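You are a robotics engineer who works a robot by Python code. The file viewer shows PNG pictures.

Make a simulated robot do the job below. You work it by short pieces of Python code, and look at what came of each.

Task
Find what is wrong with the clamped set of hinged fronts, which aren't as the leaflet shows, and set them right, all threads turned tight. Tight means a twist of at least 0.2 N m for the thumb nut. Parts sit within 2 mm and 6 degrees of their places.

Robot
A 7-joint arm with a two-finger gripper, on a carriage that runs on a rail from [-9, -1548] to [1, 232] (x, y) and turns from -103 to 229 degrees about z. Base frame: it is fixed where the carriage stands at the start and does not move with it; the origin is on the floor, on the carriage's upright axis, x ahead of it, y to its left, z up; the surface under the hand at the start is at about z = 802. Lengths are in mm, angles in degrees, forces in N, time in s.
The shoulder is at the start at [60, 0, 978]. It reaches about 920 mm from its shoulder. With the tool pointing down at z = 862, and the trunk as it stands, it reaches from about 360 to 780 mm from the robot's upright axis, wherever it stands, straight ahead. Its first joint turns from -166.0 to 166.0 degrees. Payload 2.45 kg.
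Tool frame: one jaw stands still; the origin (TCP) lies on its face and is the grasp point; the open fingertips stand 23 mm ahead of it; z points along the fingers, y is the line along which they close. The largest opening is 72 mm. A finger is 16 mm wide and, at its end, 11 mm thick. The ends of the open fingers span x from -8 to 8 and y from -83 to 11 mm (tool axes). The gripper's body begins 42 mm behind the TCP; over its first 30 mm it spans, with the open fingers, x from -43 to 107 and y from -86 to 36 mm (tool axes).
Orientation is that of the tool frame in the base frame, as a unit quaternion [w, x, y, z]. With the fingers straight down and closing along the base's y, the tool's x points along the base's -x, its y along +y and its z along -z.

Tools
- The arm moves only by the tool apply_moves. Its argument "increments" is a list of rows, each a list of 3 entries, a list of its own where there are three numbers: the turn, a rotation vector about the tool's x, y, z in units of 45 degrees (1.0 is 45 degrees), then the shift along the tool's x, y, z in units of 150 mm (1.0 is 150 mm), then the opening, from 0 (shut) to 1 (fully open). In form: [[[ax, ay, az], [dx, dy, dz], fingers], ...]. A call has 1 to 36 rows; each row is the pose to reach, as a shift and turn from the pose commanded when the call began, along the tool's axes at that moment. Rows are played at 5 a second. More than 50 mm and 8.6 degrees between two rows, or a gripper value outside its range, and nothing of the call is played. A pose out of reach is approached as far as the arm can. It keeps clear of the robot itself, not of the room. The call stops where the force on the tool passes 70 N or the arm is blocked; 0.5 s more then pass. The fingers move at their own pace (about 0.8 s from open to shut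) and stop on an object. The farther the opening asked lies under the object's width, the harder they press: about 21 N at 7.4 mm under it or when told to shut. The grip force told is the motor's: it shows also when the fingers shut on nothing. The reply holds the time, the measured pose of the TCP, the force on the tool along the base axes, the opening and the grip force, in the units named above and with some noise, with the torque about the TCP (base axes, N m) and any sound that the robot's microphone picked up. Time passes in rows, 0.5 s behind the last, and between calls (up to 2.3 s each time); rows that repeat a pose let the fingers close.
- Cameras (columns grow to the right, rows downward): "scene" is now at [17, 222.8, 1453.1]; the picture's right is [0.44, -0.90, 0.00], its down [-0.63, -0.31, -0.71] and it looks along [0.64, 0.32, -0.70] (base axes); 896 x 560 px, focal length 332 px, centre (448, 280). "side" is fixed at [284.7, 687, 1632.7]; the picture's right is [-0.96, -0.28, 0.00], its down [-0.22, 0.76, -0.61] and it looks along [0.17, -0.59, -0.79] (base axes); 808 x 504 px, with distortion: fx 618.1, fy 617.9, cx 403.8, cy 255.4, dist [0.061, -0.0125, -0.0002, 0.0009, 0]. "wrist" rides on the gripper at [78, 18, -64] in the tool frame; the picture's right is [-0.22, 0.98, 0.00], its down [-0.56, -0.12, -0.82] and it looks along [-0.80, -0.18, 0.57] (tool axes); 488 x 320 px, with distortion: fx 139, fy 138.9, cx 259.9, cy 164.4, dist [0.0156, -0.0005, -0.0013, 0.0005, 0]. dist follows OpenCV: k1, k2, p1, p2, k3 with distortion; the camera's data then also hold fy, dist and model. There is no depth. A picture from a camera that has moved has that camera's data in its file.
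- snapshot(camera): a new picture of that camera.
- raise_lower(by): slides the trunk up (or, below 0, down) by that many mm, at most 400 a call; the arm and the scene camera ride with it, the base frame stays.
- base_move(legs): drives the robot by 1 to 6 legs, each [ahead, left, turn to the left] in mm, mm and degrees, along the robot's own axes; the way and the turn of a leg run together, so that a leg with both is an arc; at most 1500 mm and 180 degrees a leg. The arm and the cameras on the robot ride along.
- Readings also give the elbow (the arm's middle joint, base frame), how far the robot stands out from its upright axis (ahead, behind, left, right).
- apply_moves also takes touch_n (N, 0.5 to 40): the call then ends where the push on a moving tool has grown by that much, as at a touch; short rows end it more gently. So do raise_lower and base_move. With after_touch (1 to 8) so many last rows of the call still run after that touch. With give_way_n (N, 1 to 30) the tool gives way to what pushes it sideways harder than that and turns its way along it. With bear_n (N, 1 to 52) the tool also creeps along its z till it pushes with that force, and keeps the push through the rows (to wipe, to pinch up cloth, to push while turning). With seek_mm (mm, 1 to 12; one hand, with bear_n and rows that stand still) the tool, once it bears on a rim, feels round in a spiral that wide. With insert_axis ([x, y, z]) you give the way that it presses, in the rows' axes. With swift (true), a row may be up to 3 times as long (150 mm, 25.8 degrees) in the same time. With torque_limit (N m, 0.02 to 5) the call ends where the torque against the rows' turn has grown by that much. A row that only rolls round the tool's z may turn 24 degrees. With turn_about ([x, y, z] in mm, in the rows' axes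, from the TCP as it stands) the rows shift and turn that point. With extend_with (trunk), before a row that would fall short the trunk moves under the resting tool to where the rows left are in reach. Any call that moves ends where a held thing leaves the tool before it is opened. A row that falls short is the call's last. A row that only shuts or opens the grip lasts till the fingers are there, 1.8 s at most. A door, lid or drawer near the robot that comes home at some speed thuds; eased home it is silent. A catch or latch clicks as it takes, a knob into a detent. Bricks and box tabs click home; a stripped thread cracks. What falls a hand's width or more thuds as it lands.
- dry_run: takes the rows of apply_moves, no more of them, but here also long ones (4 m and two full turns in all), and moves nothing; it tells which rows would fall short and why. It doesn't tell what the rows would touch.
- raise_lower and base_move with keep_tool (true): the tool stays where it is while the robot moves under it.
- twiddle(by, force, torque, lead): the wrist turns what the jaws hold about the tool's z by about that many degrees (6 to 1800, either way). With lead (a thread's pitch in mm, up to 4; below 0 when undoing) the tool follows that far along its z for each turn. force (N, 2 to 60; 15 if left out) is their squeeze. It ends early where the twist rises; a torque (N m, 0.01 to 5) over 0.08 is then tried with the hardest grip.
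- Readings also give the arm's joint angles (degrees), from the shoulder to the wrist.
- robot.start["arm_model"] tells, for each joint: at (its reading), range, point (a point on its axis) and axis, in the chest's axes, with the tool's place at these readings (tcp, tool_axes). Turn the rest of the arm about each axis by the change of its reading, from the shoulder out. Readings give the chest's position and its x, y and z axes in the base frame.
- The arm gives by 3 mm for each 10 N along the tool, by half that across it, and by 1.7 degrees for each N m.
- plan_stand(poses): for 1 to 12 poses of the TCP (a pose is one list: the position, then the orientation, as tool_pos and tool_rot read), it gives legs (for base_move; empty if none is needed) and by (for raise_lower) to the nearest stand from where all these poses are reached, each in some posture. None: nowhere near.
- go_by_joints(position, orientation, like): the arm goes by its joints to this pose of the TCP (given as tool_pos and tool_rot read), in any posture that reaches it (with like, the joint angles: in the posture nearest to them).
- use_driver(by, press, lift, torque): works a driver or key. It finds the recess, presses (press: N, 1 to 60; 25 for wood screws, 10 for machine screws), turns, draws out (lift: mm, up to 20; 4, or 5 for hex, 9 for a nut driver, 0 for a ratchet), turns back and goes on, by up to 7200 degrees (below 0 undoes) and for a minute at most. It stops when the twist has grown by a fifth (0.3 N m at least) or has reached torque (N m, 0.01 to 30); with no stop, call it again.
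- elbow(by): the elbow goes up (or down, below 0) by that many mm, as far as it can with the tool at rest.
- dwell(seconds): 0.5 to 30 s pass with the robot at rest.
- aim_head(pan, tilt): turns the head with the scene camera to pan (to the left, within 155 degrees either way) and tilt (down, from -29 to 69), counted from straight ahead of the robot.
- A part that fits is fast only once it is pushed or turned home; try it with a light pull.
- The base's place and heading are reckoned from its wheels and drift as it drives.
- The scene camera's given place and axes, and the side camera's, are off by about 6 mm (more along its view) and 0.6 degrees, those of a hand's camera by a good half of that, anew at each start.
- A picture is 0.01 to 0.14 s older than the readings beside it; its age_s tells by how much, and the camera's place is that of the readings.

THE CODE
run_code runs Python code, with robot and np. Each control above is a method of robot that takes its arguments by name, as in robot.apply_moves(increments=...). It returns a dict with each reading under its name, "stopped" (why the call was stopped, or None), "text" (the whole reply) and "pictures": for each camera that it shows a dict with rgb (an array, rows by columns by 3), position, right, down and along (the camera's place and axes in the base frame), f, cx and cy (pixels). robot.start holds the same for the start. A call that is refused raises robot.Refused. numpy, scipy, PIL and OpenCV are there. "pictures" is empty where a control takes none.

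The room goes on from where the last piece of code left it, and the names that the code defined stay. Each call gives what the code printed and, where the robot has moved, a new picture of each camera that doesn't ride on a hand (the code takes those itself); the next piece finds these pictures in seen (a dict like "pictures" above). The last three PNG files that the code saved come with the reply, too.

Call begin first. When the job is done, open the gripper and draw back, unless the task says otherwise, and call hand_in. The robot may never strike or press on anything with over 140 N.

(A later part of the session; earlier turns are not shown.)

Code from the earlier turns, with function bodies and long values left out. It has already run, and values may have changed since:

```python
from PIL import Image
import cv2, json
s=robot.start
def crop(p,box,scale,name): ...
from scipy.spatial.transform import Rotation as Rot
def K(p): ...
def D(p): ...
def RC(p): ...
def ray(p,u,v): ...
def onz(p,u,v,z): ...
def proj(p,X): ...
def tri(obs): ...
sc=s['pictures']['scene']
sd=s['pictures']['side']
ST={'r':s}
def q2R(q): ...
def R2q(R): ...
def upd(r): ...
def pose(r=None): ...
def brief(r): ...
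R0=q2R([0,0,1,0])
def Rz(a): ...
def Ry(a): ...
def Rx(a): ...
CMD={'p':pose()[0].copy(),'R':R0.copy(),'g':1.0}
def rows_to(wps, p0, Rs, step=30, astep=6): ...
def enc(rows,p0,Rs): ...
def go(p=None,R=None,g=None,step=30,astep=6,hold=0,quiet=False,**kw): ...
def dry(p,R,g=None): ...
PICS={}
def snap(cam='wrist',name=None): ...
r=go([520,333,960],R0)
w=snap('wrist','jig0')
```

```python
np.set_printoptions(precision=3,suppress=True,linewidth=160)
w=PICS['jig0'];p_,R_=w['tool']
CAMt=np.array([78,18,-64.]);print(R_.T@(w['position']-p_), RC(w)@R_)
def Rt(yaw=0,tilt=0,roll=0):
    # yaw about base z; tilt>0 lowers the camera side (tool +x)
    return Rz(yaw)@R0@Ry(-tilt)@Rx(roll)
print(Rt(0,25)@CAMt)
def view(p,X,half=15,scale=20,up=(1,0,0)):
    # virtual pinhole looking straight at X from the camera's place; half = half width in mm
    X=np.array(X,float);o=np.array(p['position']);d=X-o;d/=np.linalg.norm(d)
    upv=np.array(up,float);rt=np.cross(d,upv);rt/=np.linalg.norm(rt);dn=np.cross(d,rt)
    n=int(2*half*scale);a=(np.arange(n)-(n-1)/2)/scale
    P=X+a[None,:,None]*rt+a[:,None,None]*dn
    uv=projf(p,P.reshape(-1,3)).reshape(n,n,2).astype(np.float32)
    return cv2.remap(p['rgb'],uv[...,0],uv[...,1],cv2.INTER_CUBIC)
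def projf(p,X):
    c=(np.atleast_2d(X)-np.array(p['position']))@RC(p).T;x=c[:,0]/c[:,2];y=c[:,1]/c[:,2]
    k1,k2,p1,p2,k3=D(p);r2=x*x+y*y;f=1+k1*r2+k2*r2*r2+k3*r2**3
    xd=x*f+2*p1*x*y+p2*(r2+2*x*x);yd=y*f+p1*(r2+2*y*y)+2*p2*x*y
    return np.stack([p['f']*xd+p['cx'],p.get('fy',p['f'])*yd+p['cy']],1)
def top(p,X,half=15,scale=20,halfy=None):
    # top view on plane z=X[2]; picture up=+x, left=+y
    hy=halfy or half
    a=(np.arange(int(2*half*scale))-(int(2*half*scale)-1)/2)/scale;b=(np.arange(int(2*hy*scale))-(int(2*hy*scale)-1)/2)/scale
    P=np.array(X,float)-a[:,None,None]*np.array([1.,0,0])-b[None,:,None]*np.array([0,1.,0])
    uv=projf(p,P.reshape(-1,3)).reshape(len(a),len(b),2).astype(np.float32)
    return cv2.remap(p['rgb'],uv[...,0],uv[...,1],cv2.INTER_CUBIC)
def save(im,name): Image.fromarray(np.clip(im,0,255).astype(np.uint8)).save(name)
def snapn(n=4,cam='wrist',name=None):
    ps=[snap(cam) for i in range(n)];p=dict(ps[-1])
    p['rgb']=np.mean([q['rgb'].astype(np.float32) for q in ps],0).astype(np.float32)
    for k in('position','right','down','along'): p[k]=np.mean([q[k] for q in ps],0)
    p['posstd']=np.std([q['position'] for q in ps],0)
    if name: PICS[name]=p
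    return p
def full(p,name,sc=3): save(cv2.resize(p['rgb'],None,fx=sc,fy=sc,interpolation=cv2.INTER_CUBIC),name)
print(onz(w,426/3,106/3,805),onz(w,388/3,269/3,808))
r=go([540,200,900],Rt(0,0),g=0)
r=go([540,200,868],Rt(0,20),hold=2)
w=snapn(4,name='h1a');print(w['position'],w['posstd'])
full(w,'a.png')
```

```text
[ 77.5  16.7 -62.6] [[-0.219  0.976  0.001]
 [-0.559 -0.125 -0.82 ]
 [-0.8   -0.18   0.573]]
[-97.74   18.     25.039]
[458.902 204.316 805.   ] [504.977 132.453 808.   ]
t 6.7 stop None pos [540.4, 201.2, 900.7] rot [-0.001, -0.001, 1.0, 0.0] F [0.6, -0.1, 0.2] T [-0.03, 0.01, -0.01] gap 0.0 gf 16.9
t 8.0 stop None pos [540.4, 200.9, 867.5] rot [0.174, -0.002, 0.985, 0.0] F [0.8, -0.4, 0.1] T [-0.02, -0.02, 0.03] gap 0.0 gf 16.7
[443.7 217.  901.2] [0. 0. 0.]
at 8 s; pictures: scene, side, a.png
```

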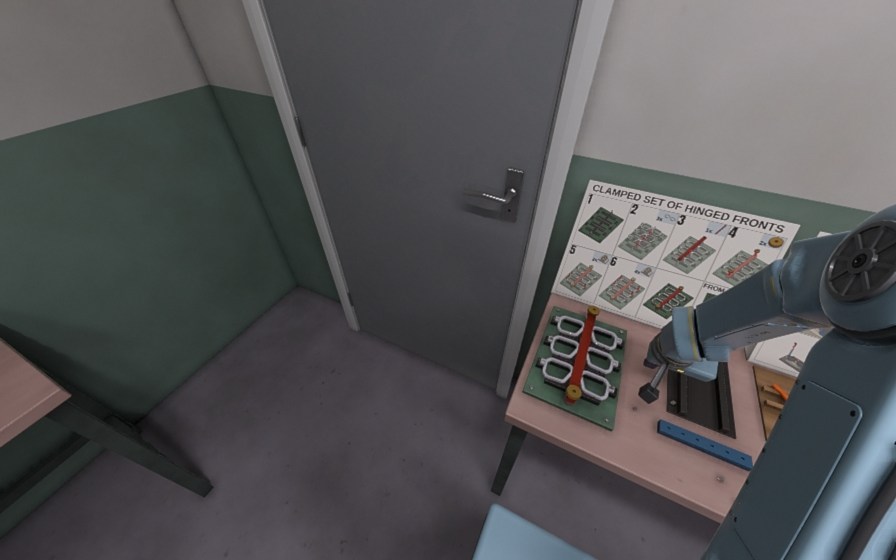

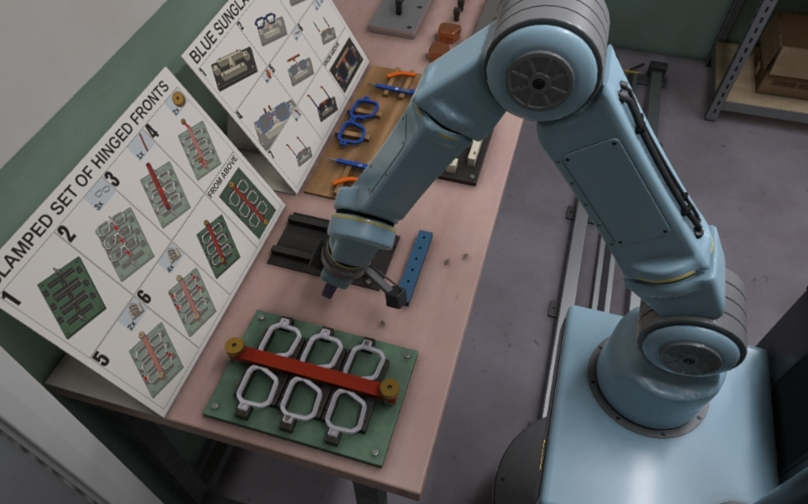

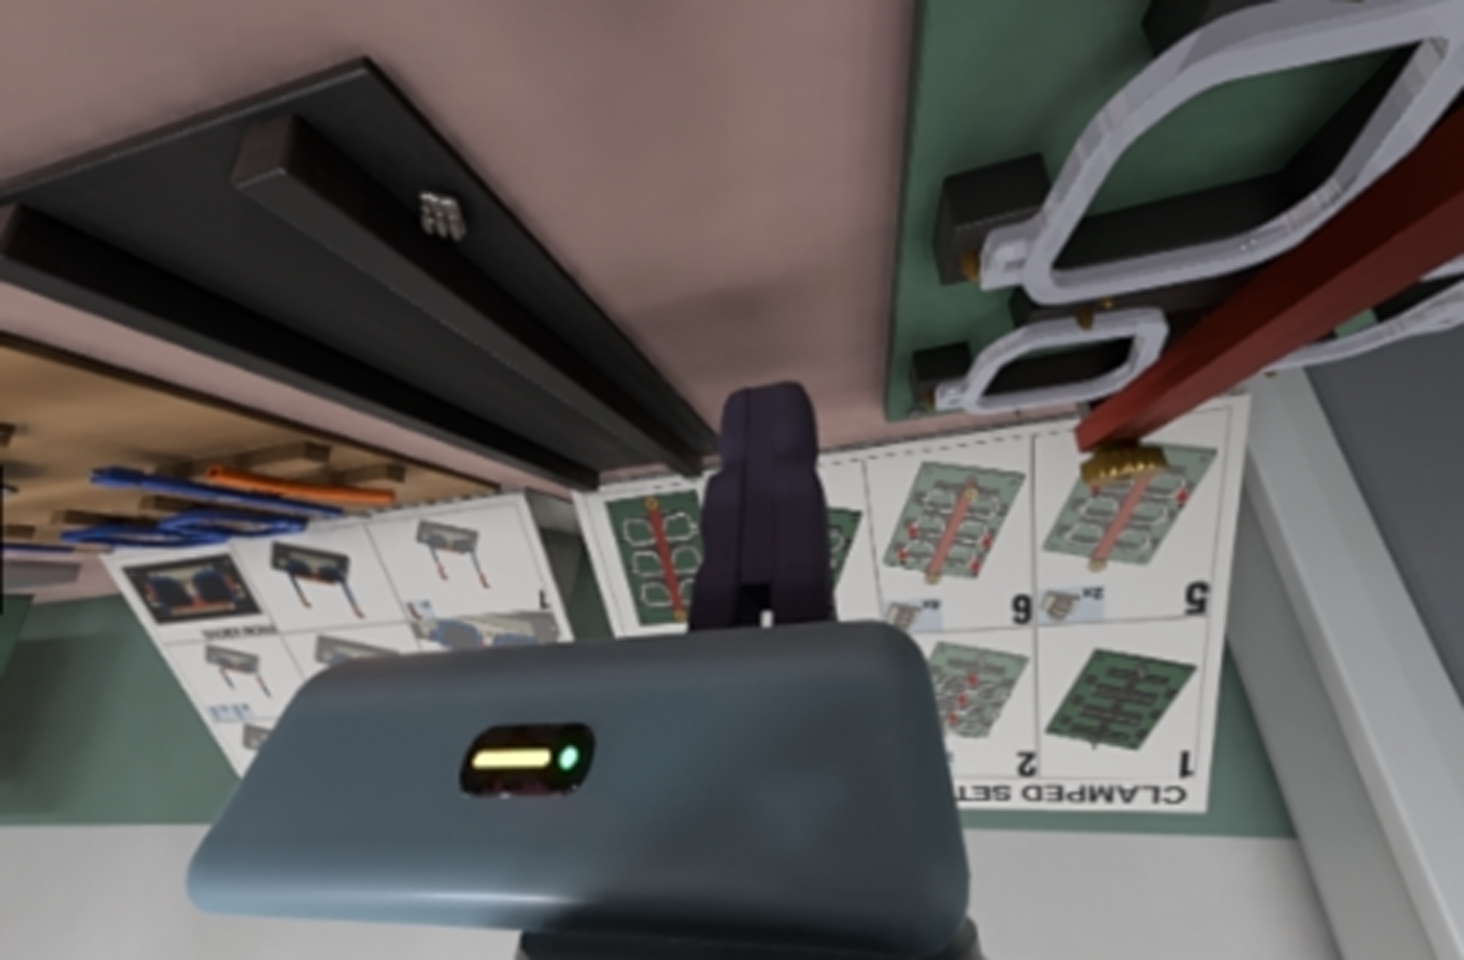

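```python
L=[];C=[]
for i in range(10):
    r=upd(robot.dwell(seconds=0.5));p=snap();L.append(r['tool_pos']);C.append(p['position'])
    print(r['time_s'],r['tool_pos'],r['tool_rot'],p['position'],p['along'],r['joint angles'],r['chest position'])
print(np.mean(L,0),np.std(L,0),np.mean(C,0),np.std(C,0),CMD['p'],CMD['p']+CMD['R']@CAMt)
a=snap();b=snap();print(np.abs(a['rgb'].astype(float)-b['rgb']).mean())
w=snapn(6,name='h1a')
X=onz(w,442/3,215/3,808);print(X)
Y=onz(w,1005/3,255/3,830);print(Y)
save(np.hstack([view(w,X,12,28),view(w,Y,12,28)]),'a.png')
```

```text
8.5 [540.4, 200.8, 867.6] [0.174, -0.002, 0.985, 0.0] [443.7 216.9 901.3] [ 0.948 -0.177 -0.266] [1.5, 30.1, 3.0, 123.1, -16.0, 8.1, 12.2] [1.6, 195.0, 979.4]
9.0 [540.4, 200.7, 867.6] [0.174, -0.002, 0.985, 0.0] [443.7 216.9 901.3] [ 0.948 -0.177 -0.266] [1.5, 30.1, 3.0, 123.1, -16.0, 8.1, 12.2] [1.6, 195.0, 979.4]
9.5 [540.4, 200.7, 867.6] [0.174, -0.002, 0.985, 0.0] [443.7 216.9 901.3] [ 0.948 -0.177 -0.266] [1.5, 30.1, 3.0, 123.1, -16.0, 8.1, 12.2] [1.6, 195.0, 979.4]
10.1 [540.4, 200.7, 867.6] [0.174, -0.002, 0.985, 0.0] [443.7 216.9 901.3] [ 0.948 -0.177 -0.266] [1.5, 30.1, 3.0, 123.1, -16.0, 8.1, 12.2] [1.6, 195.0, 979.4]
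10.6 [540.4, 200.7, 867.6] [0.174, -0.002, 0.985, 0.0] [443.7 216.9 901.3] [ 0.948 -0.177 -0.266] [1.5, 30.1, 3.0, 123.1, -16.0, 8.1, 12.2] [1.6, 195.0, 979.4]
11.1 [540.4, 200.8, 867.6] [0.174, -0.002, 0.985, 0.0] [443.7 216.9 901.3] [ 0.948 -0.177 -0.266] [1.5, 30.1, 3.0, 123.1, -16.0, 8.1, 12.2] [1.6, 195.0, 979.4]
11.6 [540.4, 200.7, 867.6] [0.174, -0.002, 0.985, 0.0] [443.7 216.9 901.3] [ 0.948 -0.177 -0.266] [1.5, 30.1, 3.0, 123.1, -16.0, 8.1, 12.2] [1.6, 195.0, 979.4]
12.1 [540.4, 200.7, 867.6] [0.174, -0.002, 0.985, 0.0] [443.7 216.9 901.3] [ 0.948 -0.177 -0.266] [1.5, 30.1, 3.0, 123.1, -16.0, 8.1, 12.2] [1.6, 195.0, 979.4]
12.6 [540.4, 200.7, 867.6] [0.174, -0.002, 0.985, 0.0] [443.7 216.9 901.3] [ 0.948 -0.177 -0.266] [1.5, 30.1, 3.0, 123.1, -16.0, 8.1, 12.2] [1.6, 195.0, 979.4]
13.1 [540.4, 200.7, 867.6] [0.174, -0.002, 0.985, 0.0] [443.7 216.9 901.3] [ 0.948 -0.177 -0.266] [1.5, 30.1, 3.0, 123.1, -16.0, 8.1, 12.2] [1.6, 195.0, 979.4]
[540.4  200.72 867.6 ] [0.   0.04 0.  ] [443.7 216.9 901.3] [0. 0. 0.] [540. 200. 868.] [444.815 218.    901.463]
2.0372822745901638
[504.672 131.541 808.   ]
[528.716 255.328 830.   ]
at 13 s; pictures: scene, side, a.png
```

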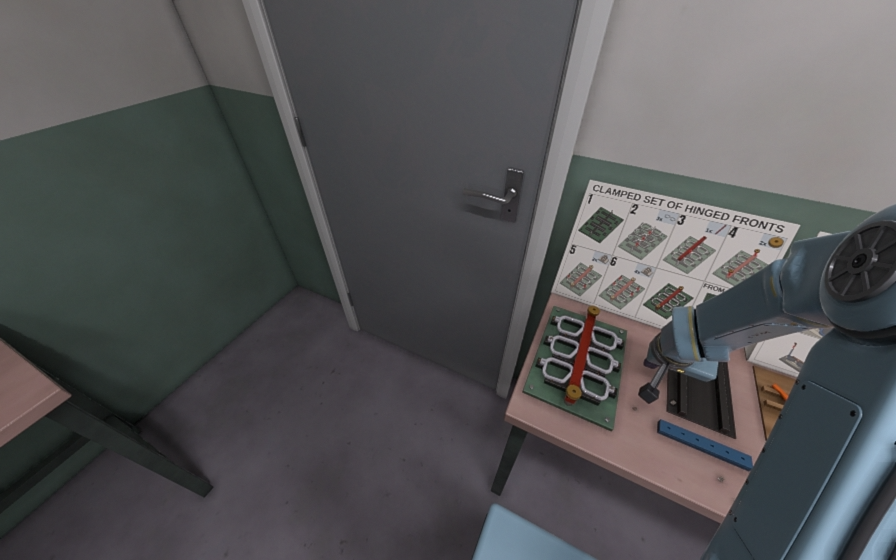

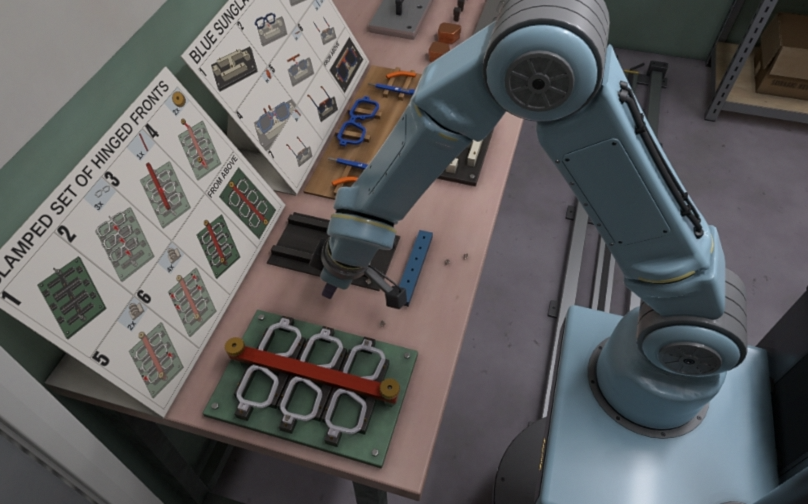

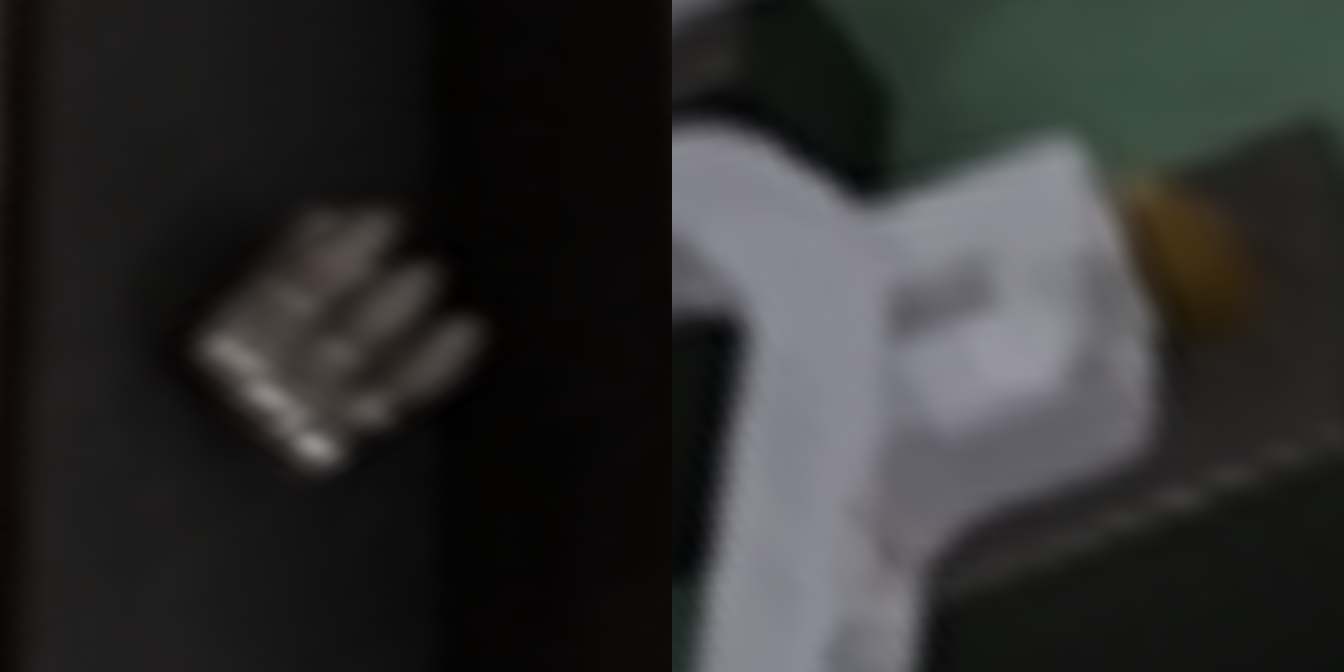

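```python
w0=PICS['jig0'];w1=PICS['h1a']
print('bl',tri([(w0,968/3,440/3),(w1,1250/3,396/3)]))
print('tl',tri([(w0,1031/3,863/3),(w1,1206/3,811/3)]))
print('tl',tri([(sc,514.5,164),(w1,1206/3,811/3)]))
print('tr',tri([(sc,693,202),(sd,166,67)]))
print('br',tri([(sc,641,322),(sd,285,206)]))
print('bl',tri([(sc,485,271),(sd,165,417)]))
print('icon5',tri([(sc,529,238),(sd,135,310),(w1,1058/3,605/3)]))
print('icon6',tri([(sc,566,248),(sd,174,255)]))
```

```text
bl (array([706.401, 436.721, 805.81 ]), [1.04, 1.04])
tl (array([ 855.492,  434.156, 1064.287]), [0.51, 0.51])
tl (array([ 846.119,  433.917, 1059.689]), [4.03, 4.03])
tr (array([ 854.903,   17.205, 1055.41 ]), [3.43, 3.43])
br (array([705.98 ,  16.225, 790.401]), [3.29, 3.29])
bl (array([706.161, 439.11 , 792.835]), [4.67, 4.67])
icon5 (array([765.63 , 343.58 , 908.721]), [7.36, 3.51, 5.57])
icon6 (array([765.118, 245.2  , 905.576]), [3.8, 3.8])
at 13 s; pictures: none, as the robot has not moved
```

```python
nL=np.array([-0.868,0,0.497]);oL=np.array([706,436.7,804.]);upL=np.array([0.497,0,0.868])
def leaf(p,c,hw,hh,scale):
    a=(np.arange(int(2*hh*scale))-hh*scale)/scale;b=(np.arange(int(2*hw*scale))-hw*scale)/scale
    P=np.array(c,float)-a[:,None,None]*upL-b[None,:,None]*np.array([0,1.,0])
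    uv=projf(p,P.reshape(-1,3)).reshape(len(a),len(b),2).astype(np.float32)
    return cv2.remap(p['rgb'],uv[...,0],uv[...,1],cv2.INTER_CUBIC)
go([540,200,1000],Rt(0,20))
R=Rt(0,60)
cam=oL+upL*80+nL*112;cam[1]=320
p=cam-R@CAMt;print(p,(p+R@[0,0,23]-oL)@nL)
dry(p,R)
```

```text
t 14.6 stop None pos [542.7, 198.0, 1000.6] rot [0.174, -0.002, 0.985, 0.0] F [-0.1, 0.9, -0.6] T [-0.01, -0.01, 0.01] gap 0.0 gf 16.5
[742.97  302.    964.654] 24.750562410921866
every row is in reach
at 15 s; pictures: scene, side
```

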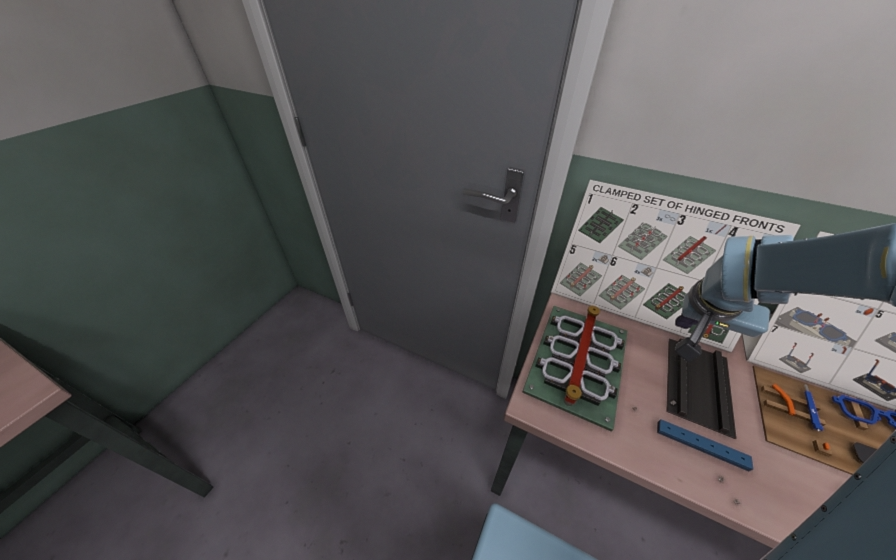

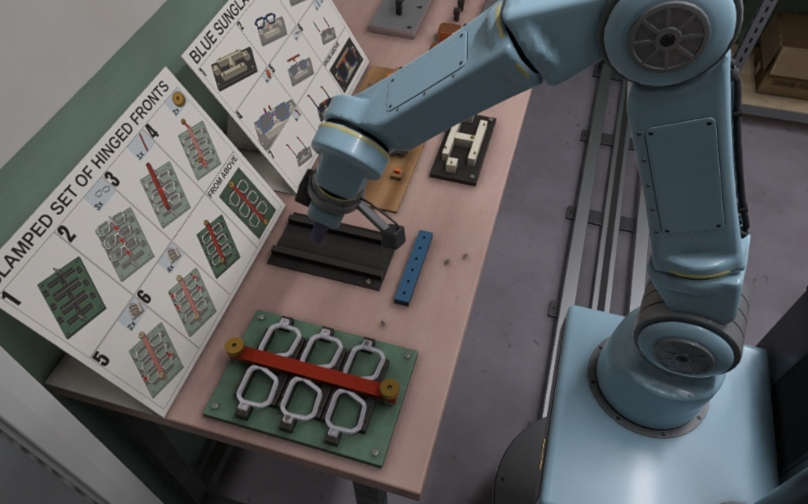

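```python
go(p+nL*70,R);r=go(p,R,step=15,hold=2);print(r['joint angles'],r['elbow'])
w=snapn(6,name='leaf1');full(w,'a.png')
c=oL+upL*75;c[1]=330
save(leaf(w,c,110,70,6.5),'b.png')
```

```text
t 17.1 stop None pos [680.6, 300.3, 999.6] rot [0.501, 0.0, 0.866, 0.002] F [0.4, 0.0, -0.8] T [0.02, 0.03, 0.0] gap 0.0 gf 16.1
t 18.6 stop None pos [740.3, 301.0, 963.9] rot [0.5, 0.0, 0.866, 0.002] F [0.1, 0.8, -0.3] T [0.0, 0.0, -0.04] gap 0.0 gf 16.6
[-33.0, 43.4, -32.4, 98.2, -9.7, -19.2, 41.7] [325.6, 344.6, 1251.2]
at 19 s; pictures: scene, side, a.png, b.png
```

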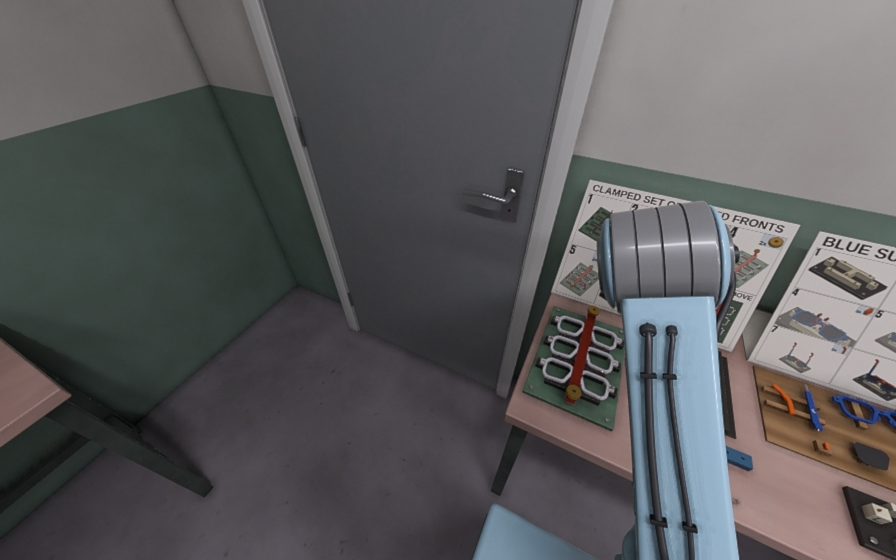

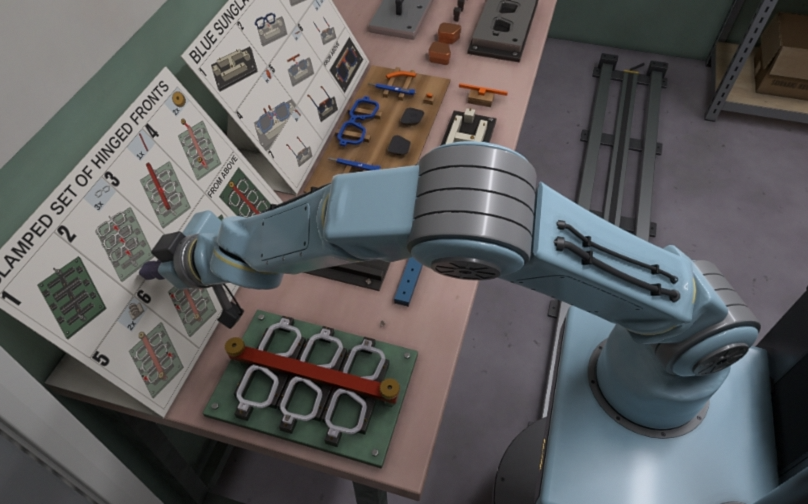

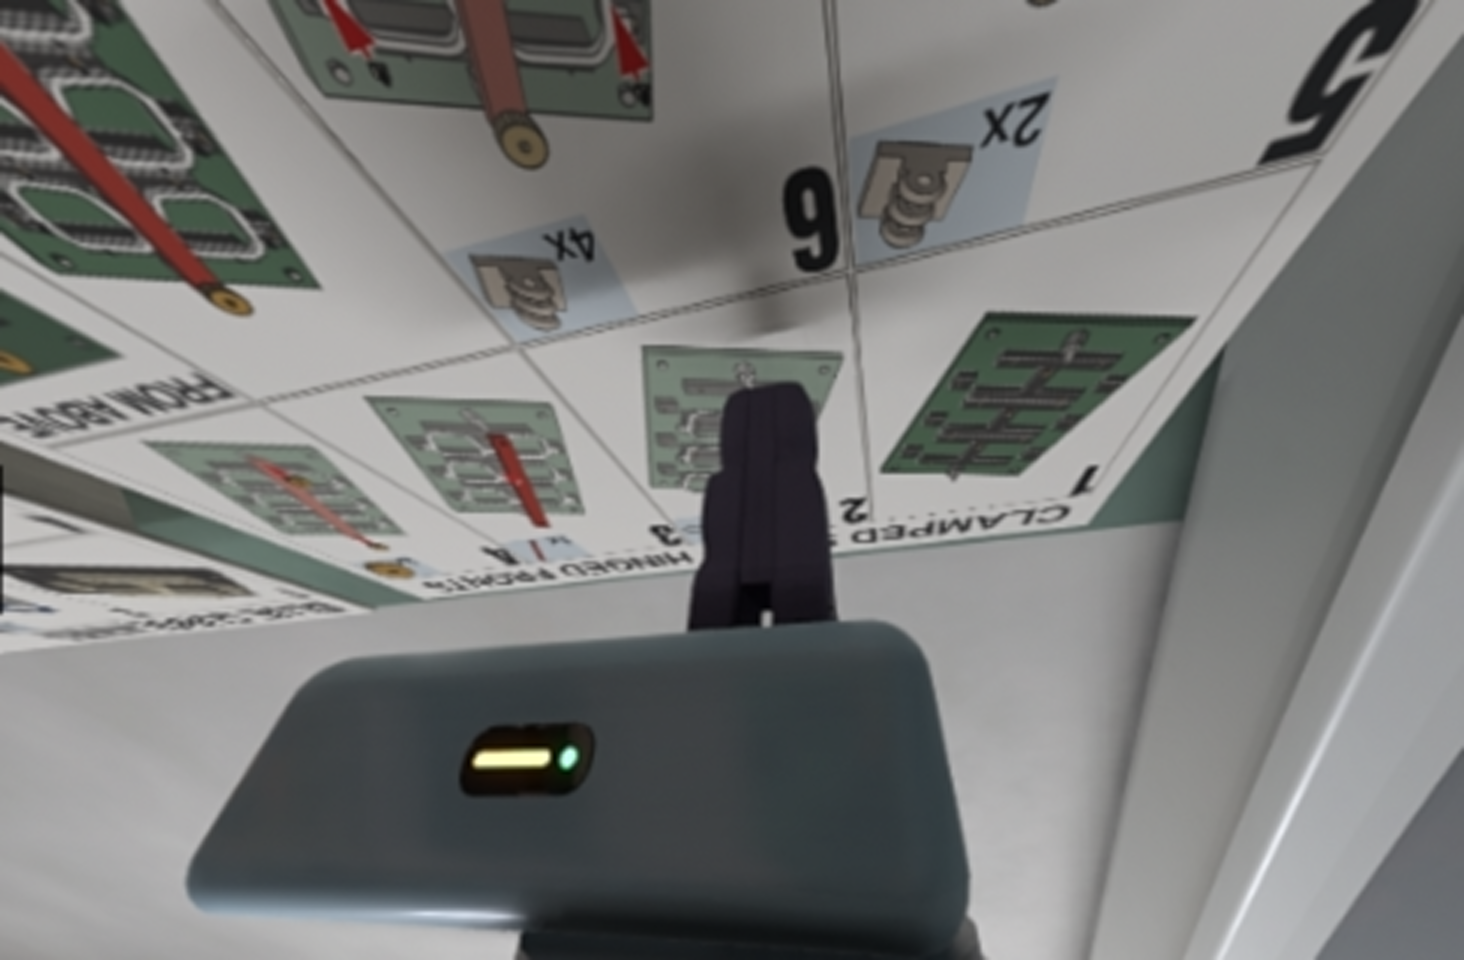

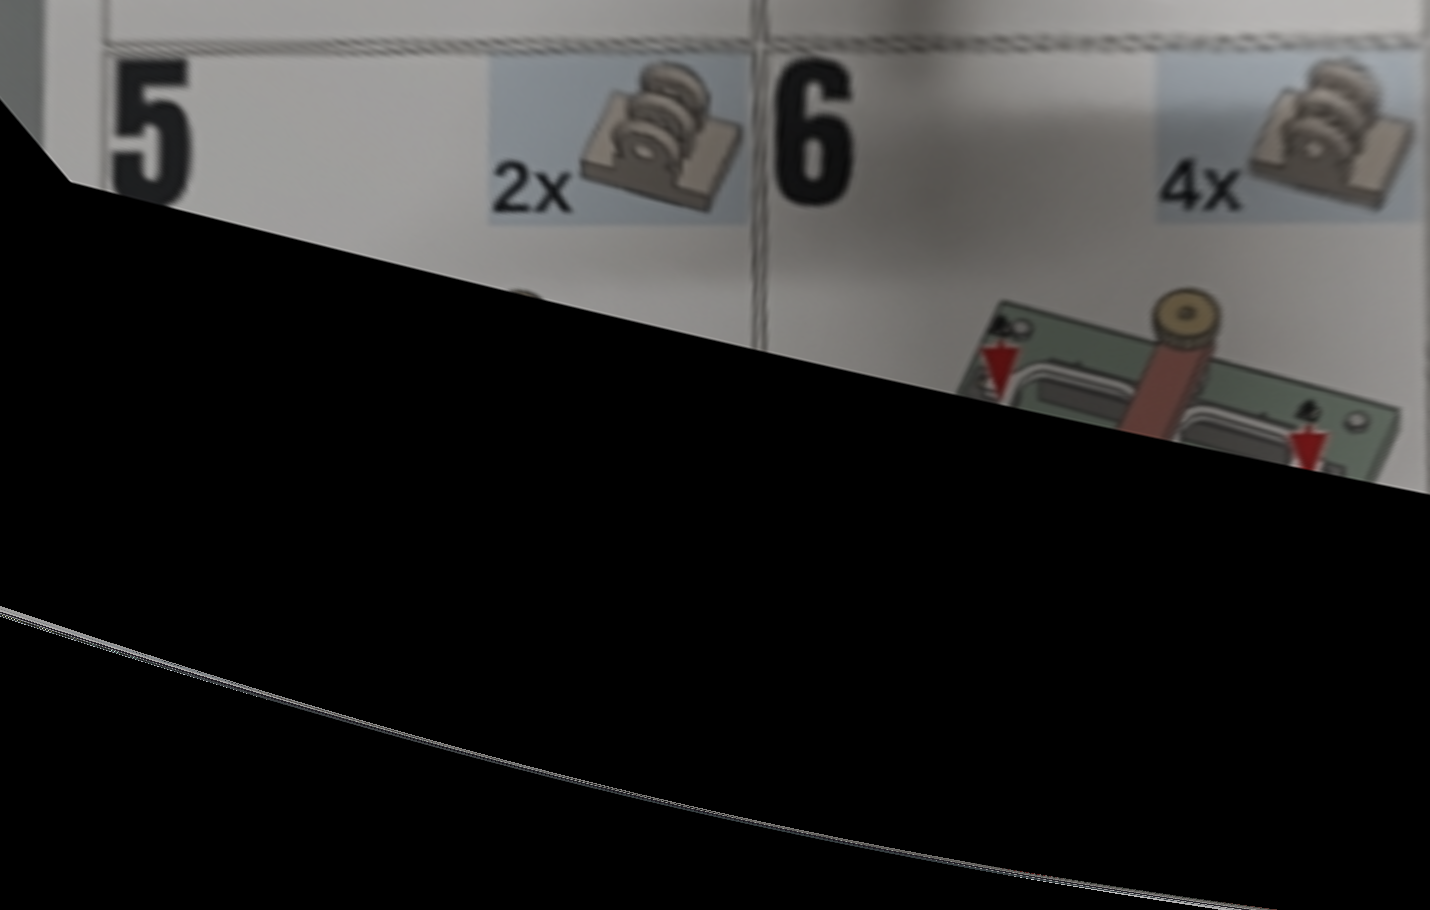

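```python
R=Rt(0,25)
cam=oL+upL*75+nL*125;cam[1]=320
p=cam-R@CAMt;print(cam,p,(p+R@[0,0,23]-oL)@nL)
go(CMD['p']+nL*25,step=15);go(p+nL*15,R,step=15);r=go(p,R,step=15,hold=2)
w=snapn(6,name='leaf2')
c=oL+upL*65;c[1]=330
A=leaf(w,c,105,65,7)
go(p+[0,-200,0],R,hold=2)
w=snapn(6,name='leaf3');c[1]=125
B=leaf(w,c,105,65,7)
save(A,'a.png');save(B,'b.png')
```

```text
[634.775 320.    931.225] [732.515 302.    906.186] 8.974399063822252
t 19.5 stop None pos [722.0, 302.3, 975.6] rot [0.501, 0.0, 0.865, 0.002] F [0.6, 0.1, 0.1] T [0.02, -0.03, 0.03] gap 0.0 gf 16.6
t 21.3 stop None pos [718.4, 300.6, 914.6] rot [0.22, 0.0, 0.975, 0.001] F [0.2, -0.3, 0.2] T [0.05, 0.02, 0.0] gap 0.0 gf 16.5
t 22.3 stop None pos [731.7, 301.9, 905.8] rot [0.214, 0.0, 0.977, -0.001] F [0.0, 0.0, 0.0] T [0.0, 0.01, 0.03] gap 0.0 gf 16.5
t 24.3 stop None pos [733.9, 100.4, 906.7] rot [0.214, 0.0, 0.977, -0.001] F [0.5, -0.1, -0.1] T [-0.03, -0.01, 0.01] gap 0.0 gf 16.7
at 24 s; pictures: scene, side, a.png, b.png
```

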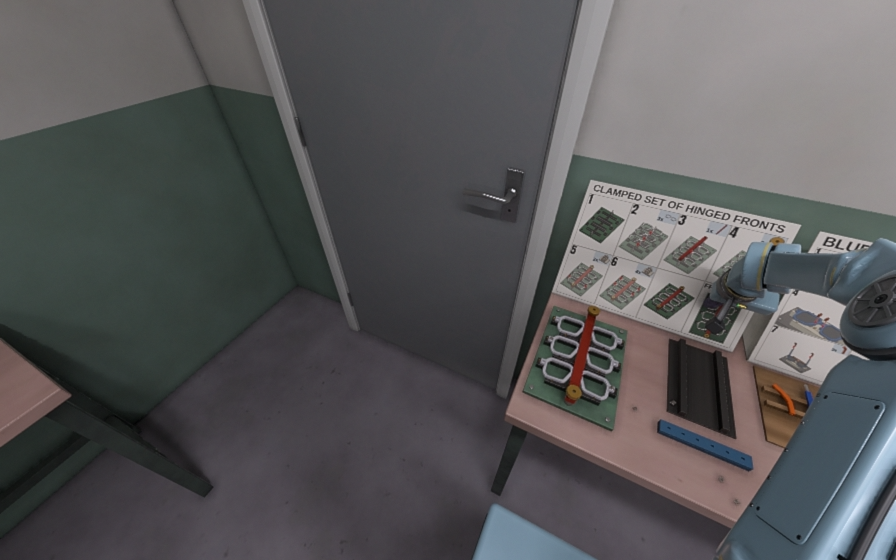

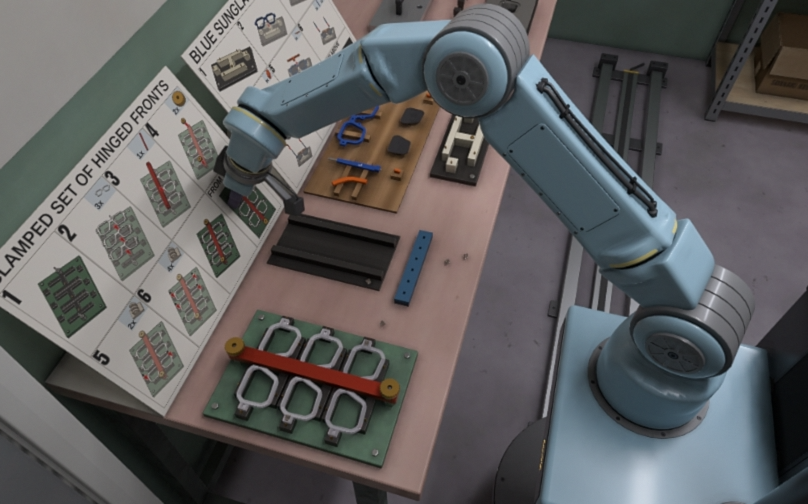

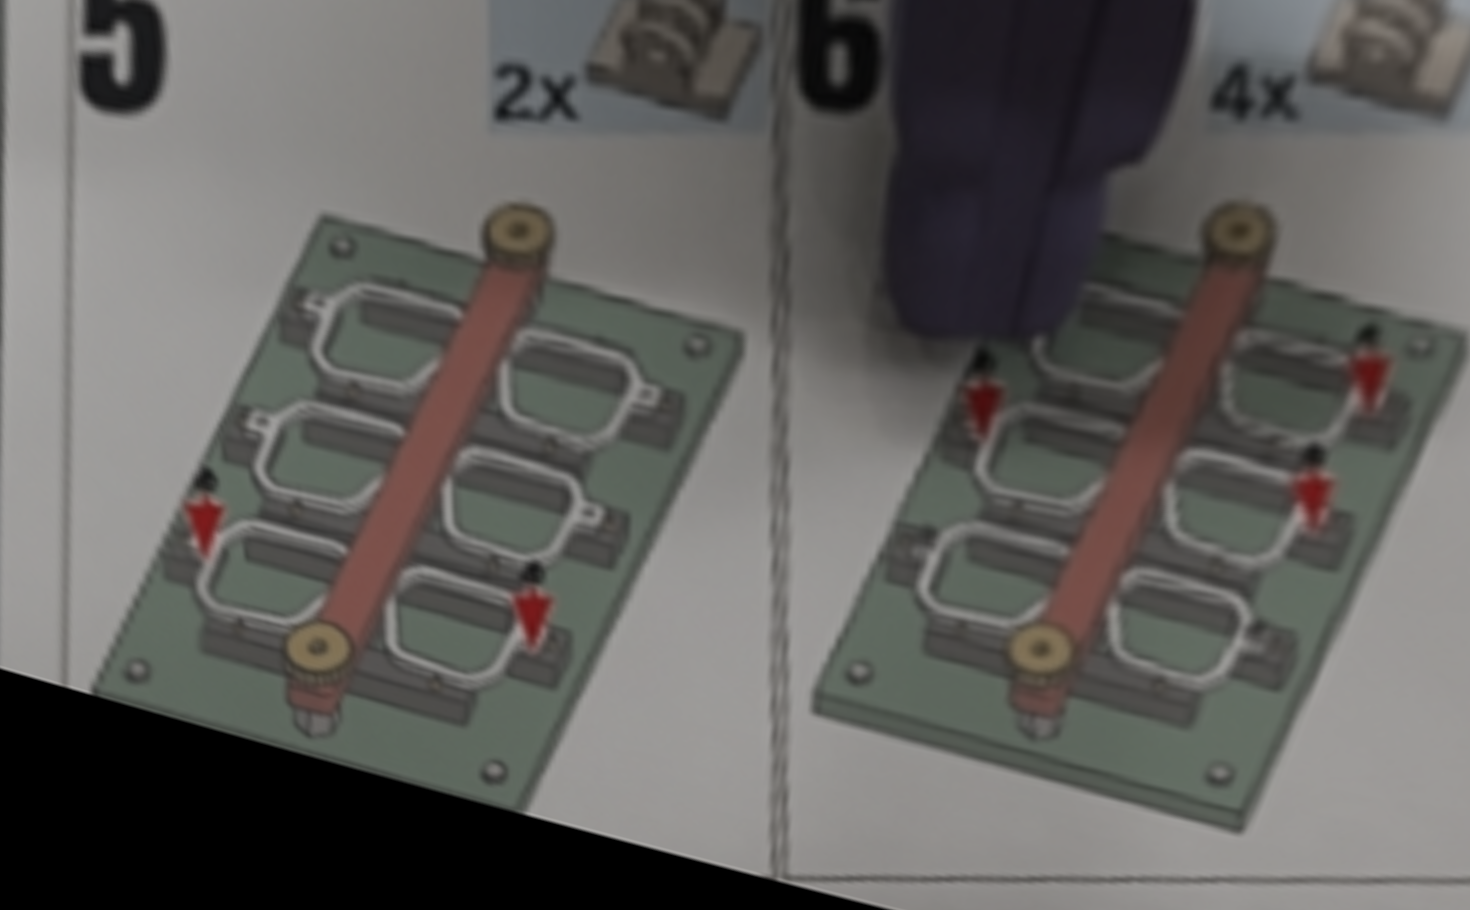

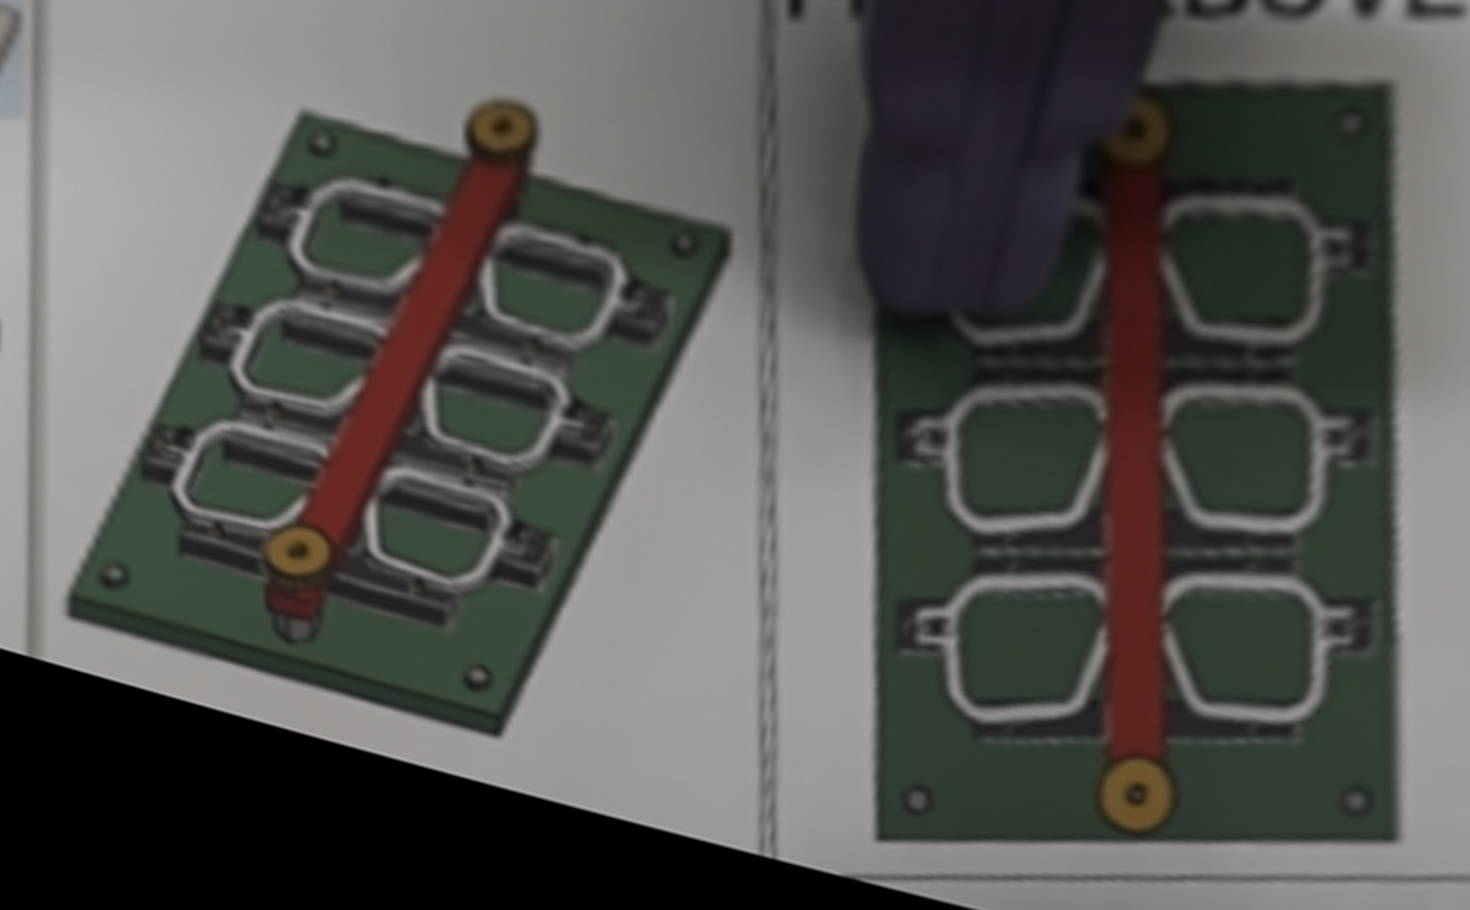

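```python
go(CMD['p']+nL*80,step=20)
go([600,260,960],Rt(0,0))
V=[]
for i,(x,y) in enumerate([(600,250),(600,390),(520,390),(520,250),(450,250),(450,390)]):
    r=go([x,y,900],Rt(0,0),hold=2); V.append(snapn(4,name='j%d'%i))
go([450,320,990],Rt(0,0),hold=2);w=snapn(4,name='j6')
save(top(w,[520,333,828],140,4,100),'a.png')
full(V[2],'b.png');full(V[3],'c.png')
```

```text
t 25.7 stop None pos [662.6, 102.5, 944.8] rot [0.215, 0.0, 0.977, -0.001] F [0.1, -0.1, -0.4] T [0.05, -0.04, 0.04] gap 0.0 gf 16.5
t 27.3 stop None pos [597.6, 258.9, 958.7] rot [0.002, -0.002, 1.0, -0.003] F [-0.2, -0.7, -0.2] T [0.06, 0.01, 0.01] gap 0.0 gf 16.6
t 28.4 stop None pos [595.9, 248.3, 896.9] rot [0.002, -0.003, 1.0, -0.002] F [-0.2, -1.2, -0.7] T [-0.01, -0.02, -0.03] gap 0.0 gf 16.4
t 29.9 stop None pos [598.9, 391.6, 898.4] rot [0.001, -0.001, 1.0, 0.001] F [-0.4, -0.4, 0.6] T [0.01, -0.03, 0.0] gap 0.0 gf 17.0
t 31.2 stop None pos [518.2, 390.6, 897.5] rot [0.001, -0.001, 1.0, 0.002] F [-0.2, 0.8, 0.6] T [0.01, 0.0, 0.0] gap 0.0 gf 16.3
t 32.7 stop None pos [517.6, 249.6, 900.8] rot [0.001, -0.001, 1.0, 0.002] F [-0.1, 0.2, -0.2] T [-0.02, 0.02, -0.05] gap 0.0 gf 16.4
t 33.9 stop None pos [446.7, 248.7, 900.1] rot [0.001, -0.001, 1.0, 0.002] F [1.2, 0.3, -0.5] T [0.01, -0.02, 0.03] gap 0.0 gf 16.5
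t 35.4 stop None pos [448.0, 386.4, 901.3] rot [0.001, -0.001, 1.0, 0.001] F [1.1, -0.3, 0.1] T [0.01, 0.02, 0.06] gap 0.0 gf 16.8
t 36.8 stop None pos [448.1, 316.8, 987.5] rot [0.001, -0.001, 1.0, 0.002] F [1.3, -0.1, -0.7] T [-0.01, 0.01, -0.02] gap 0.0 gf 16.9
at 37 s; pictures: scene, side, a.png, b.png, c.png
```

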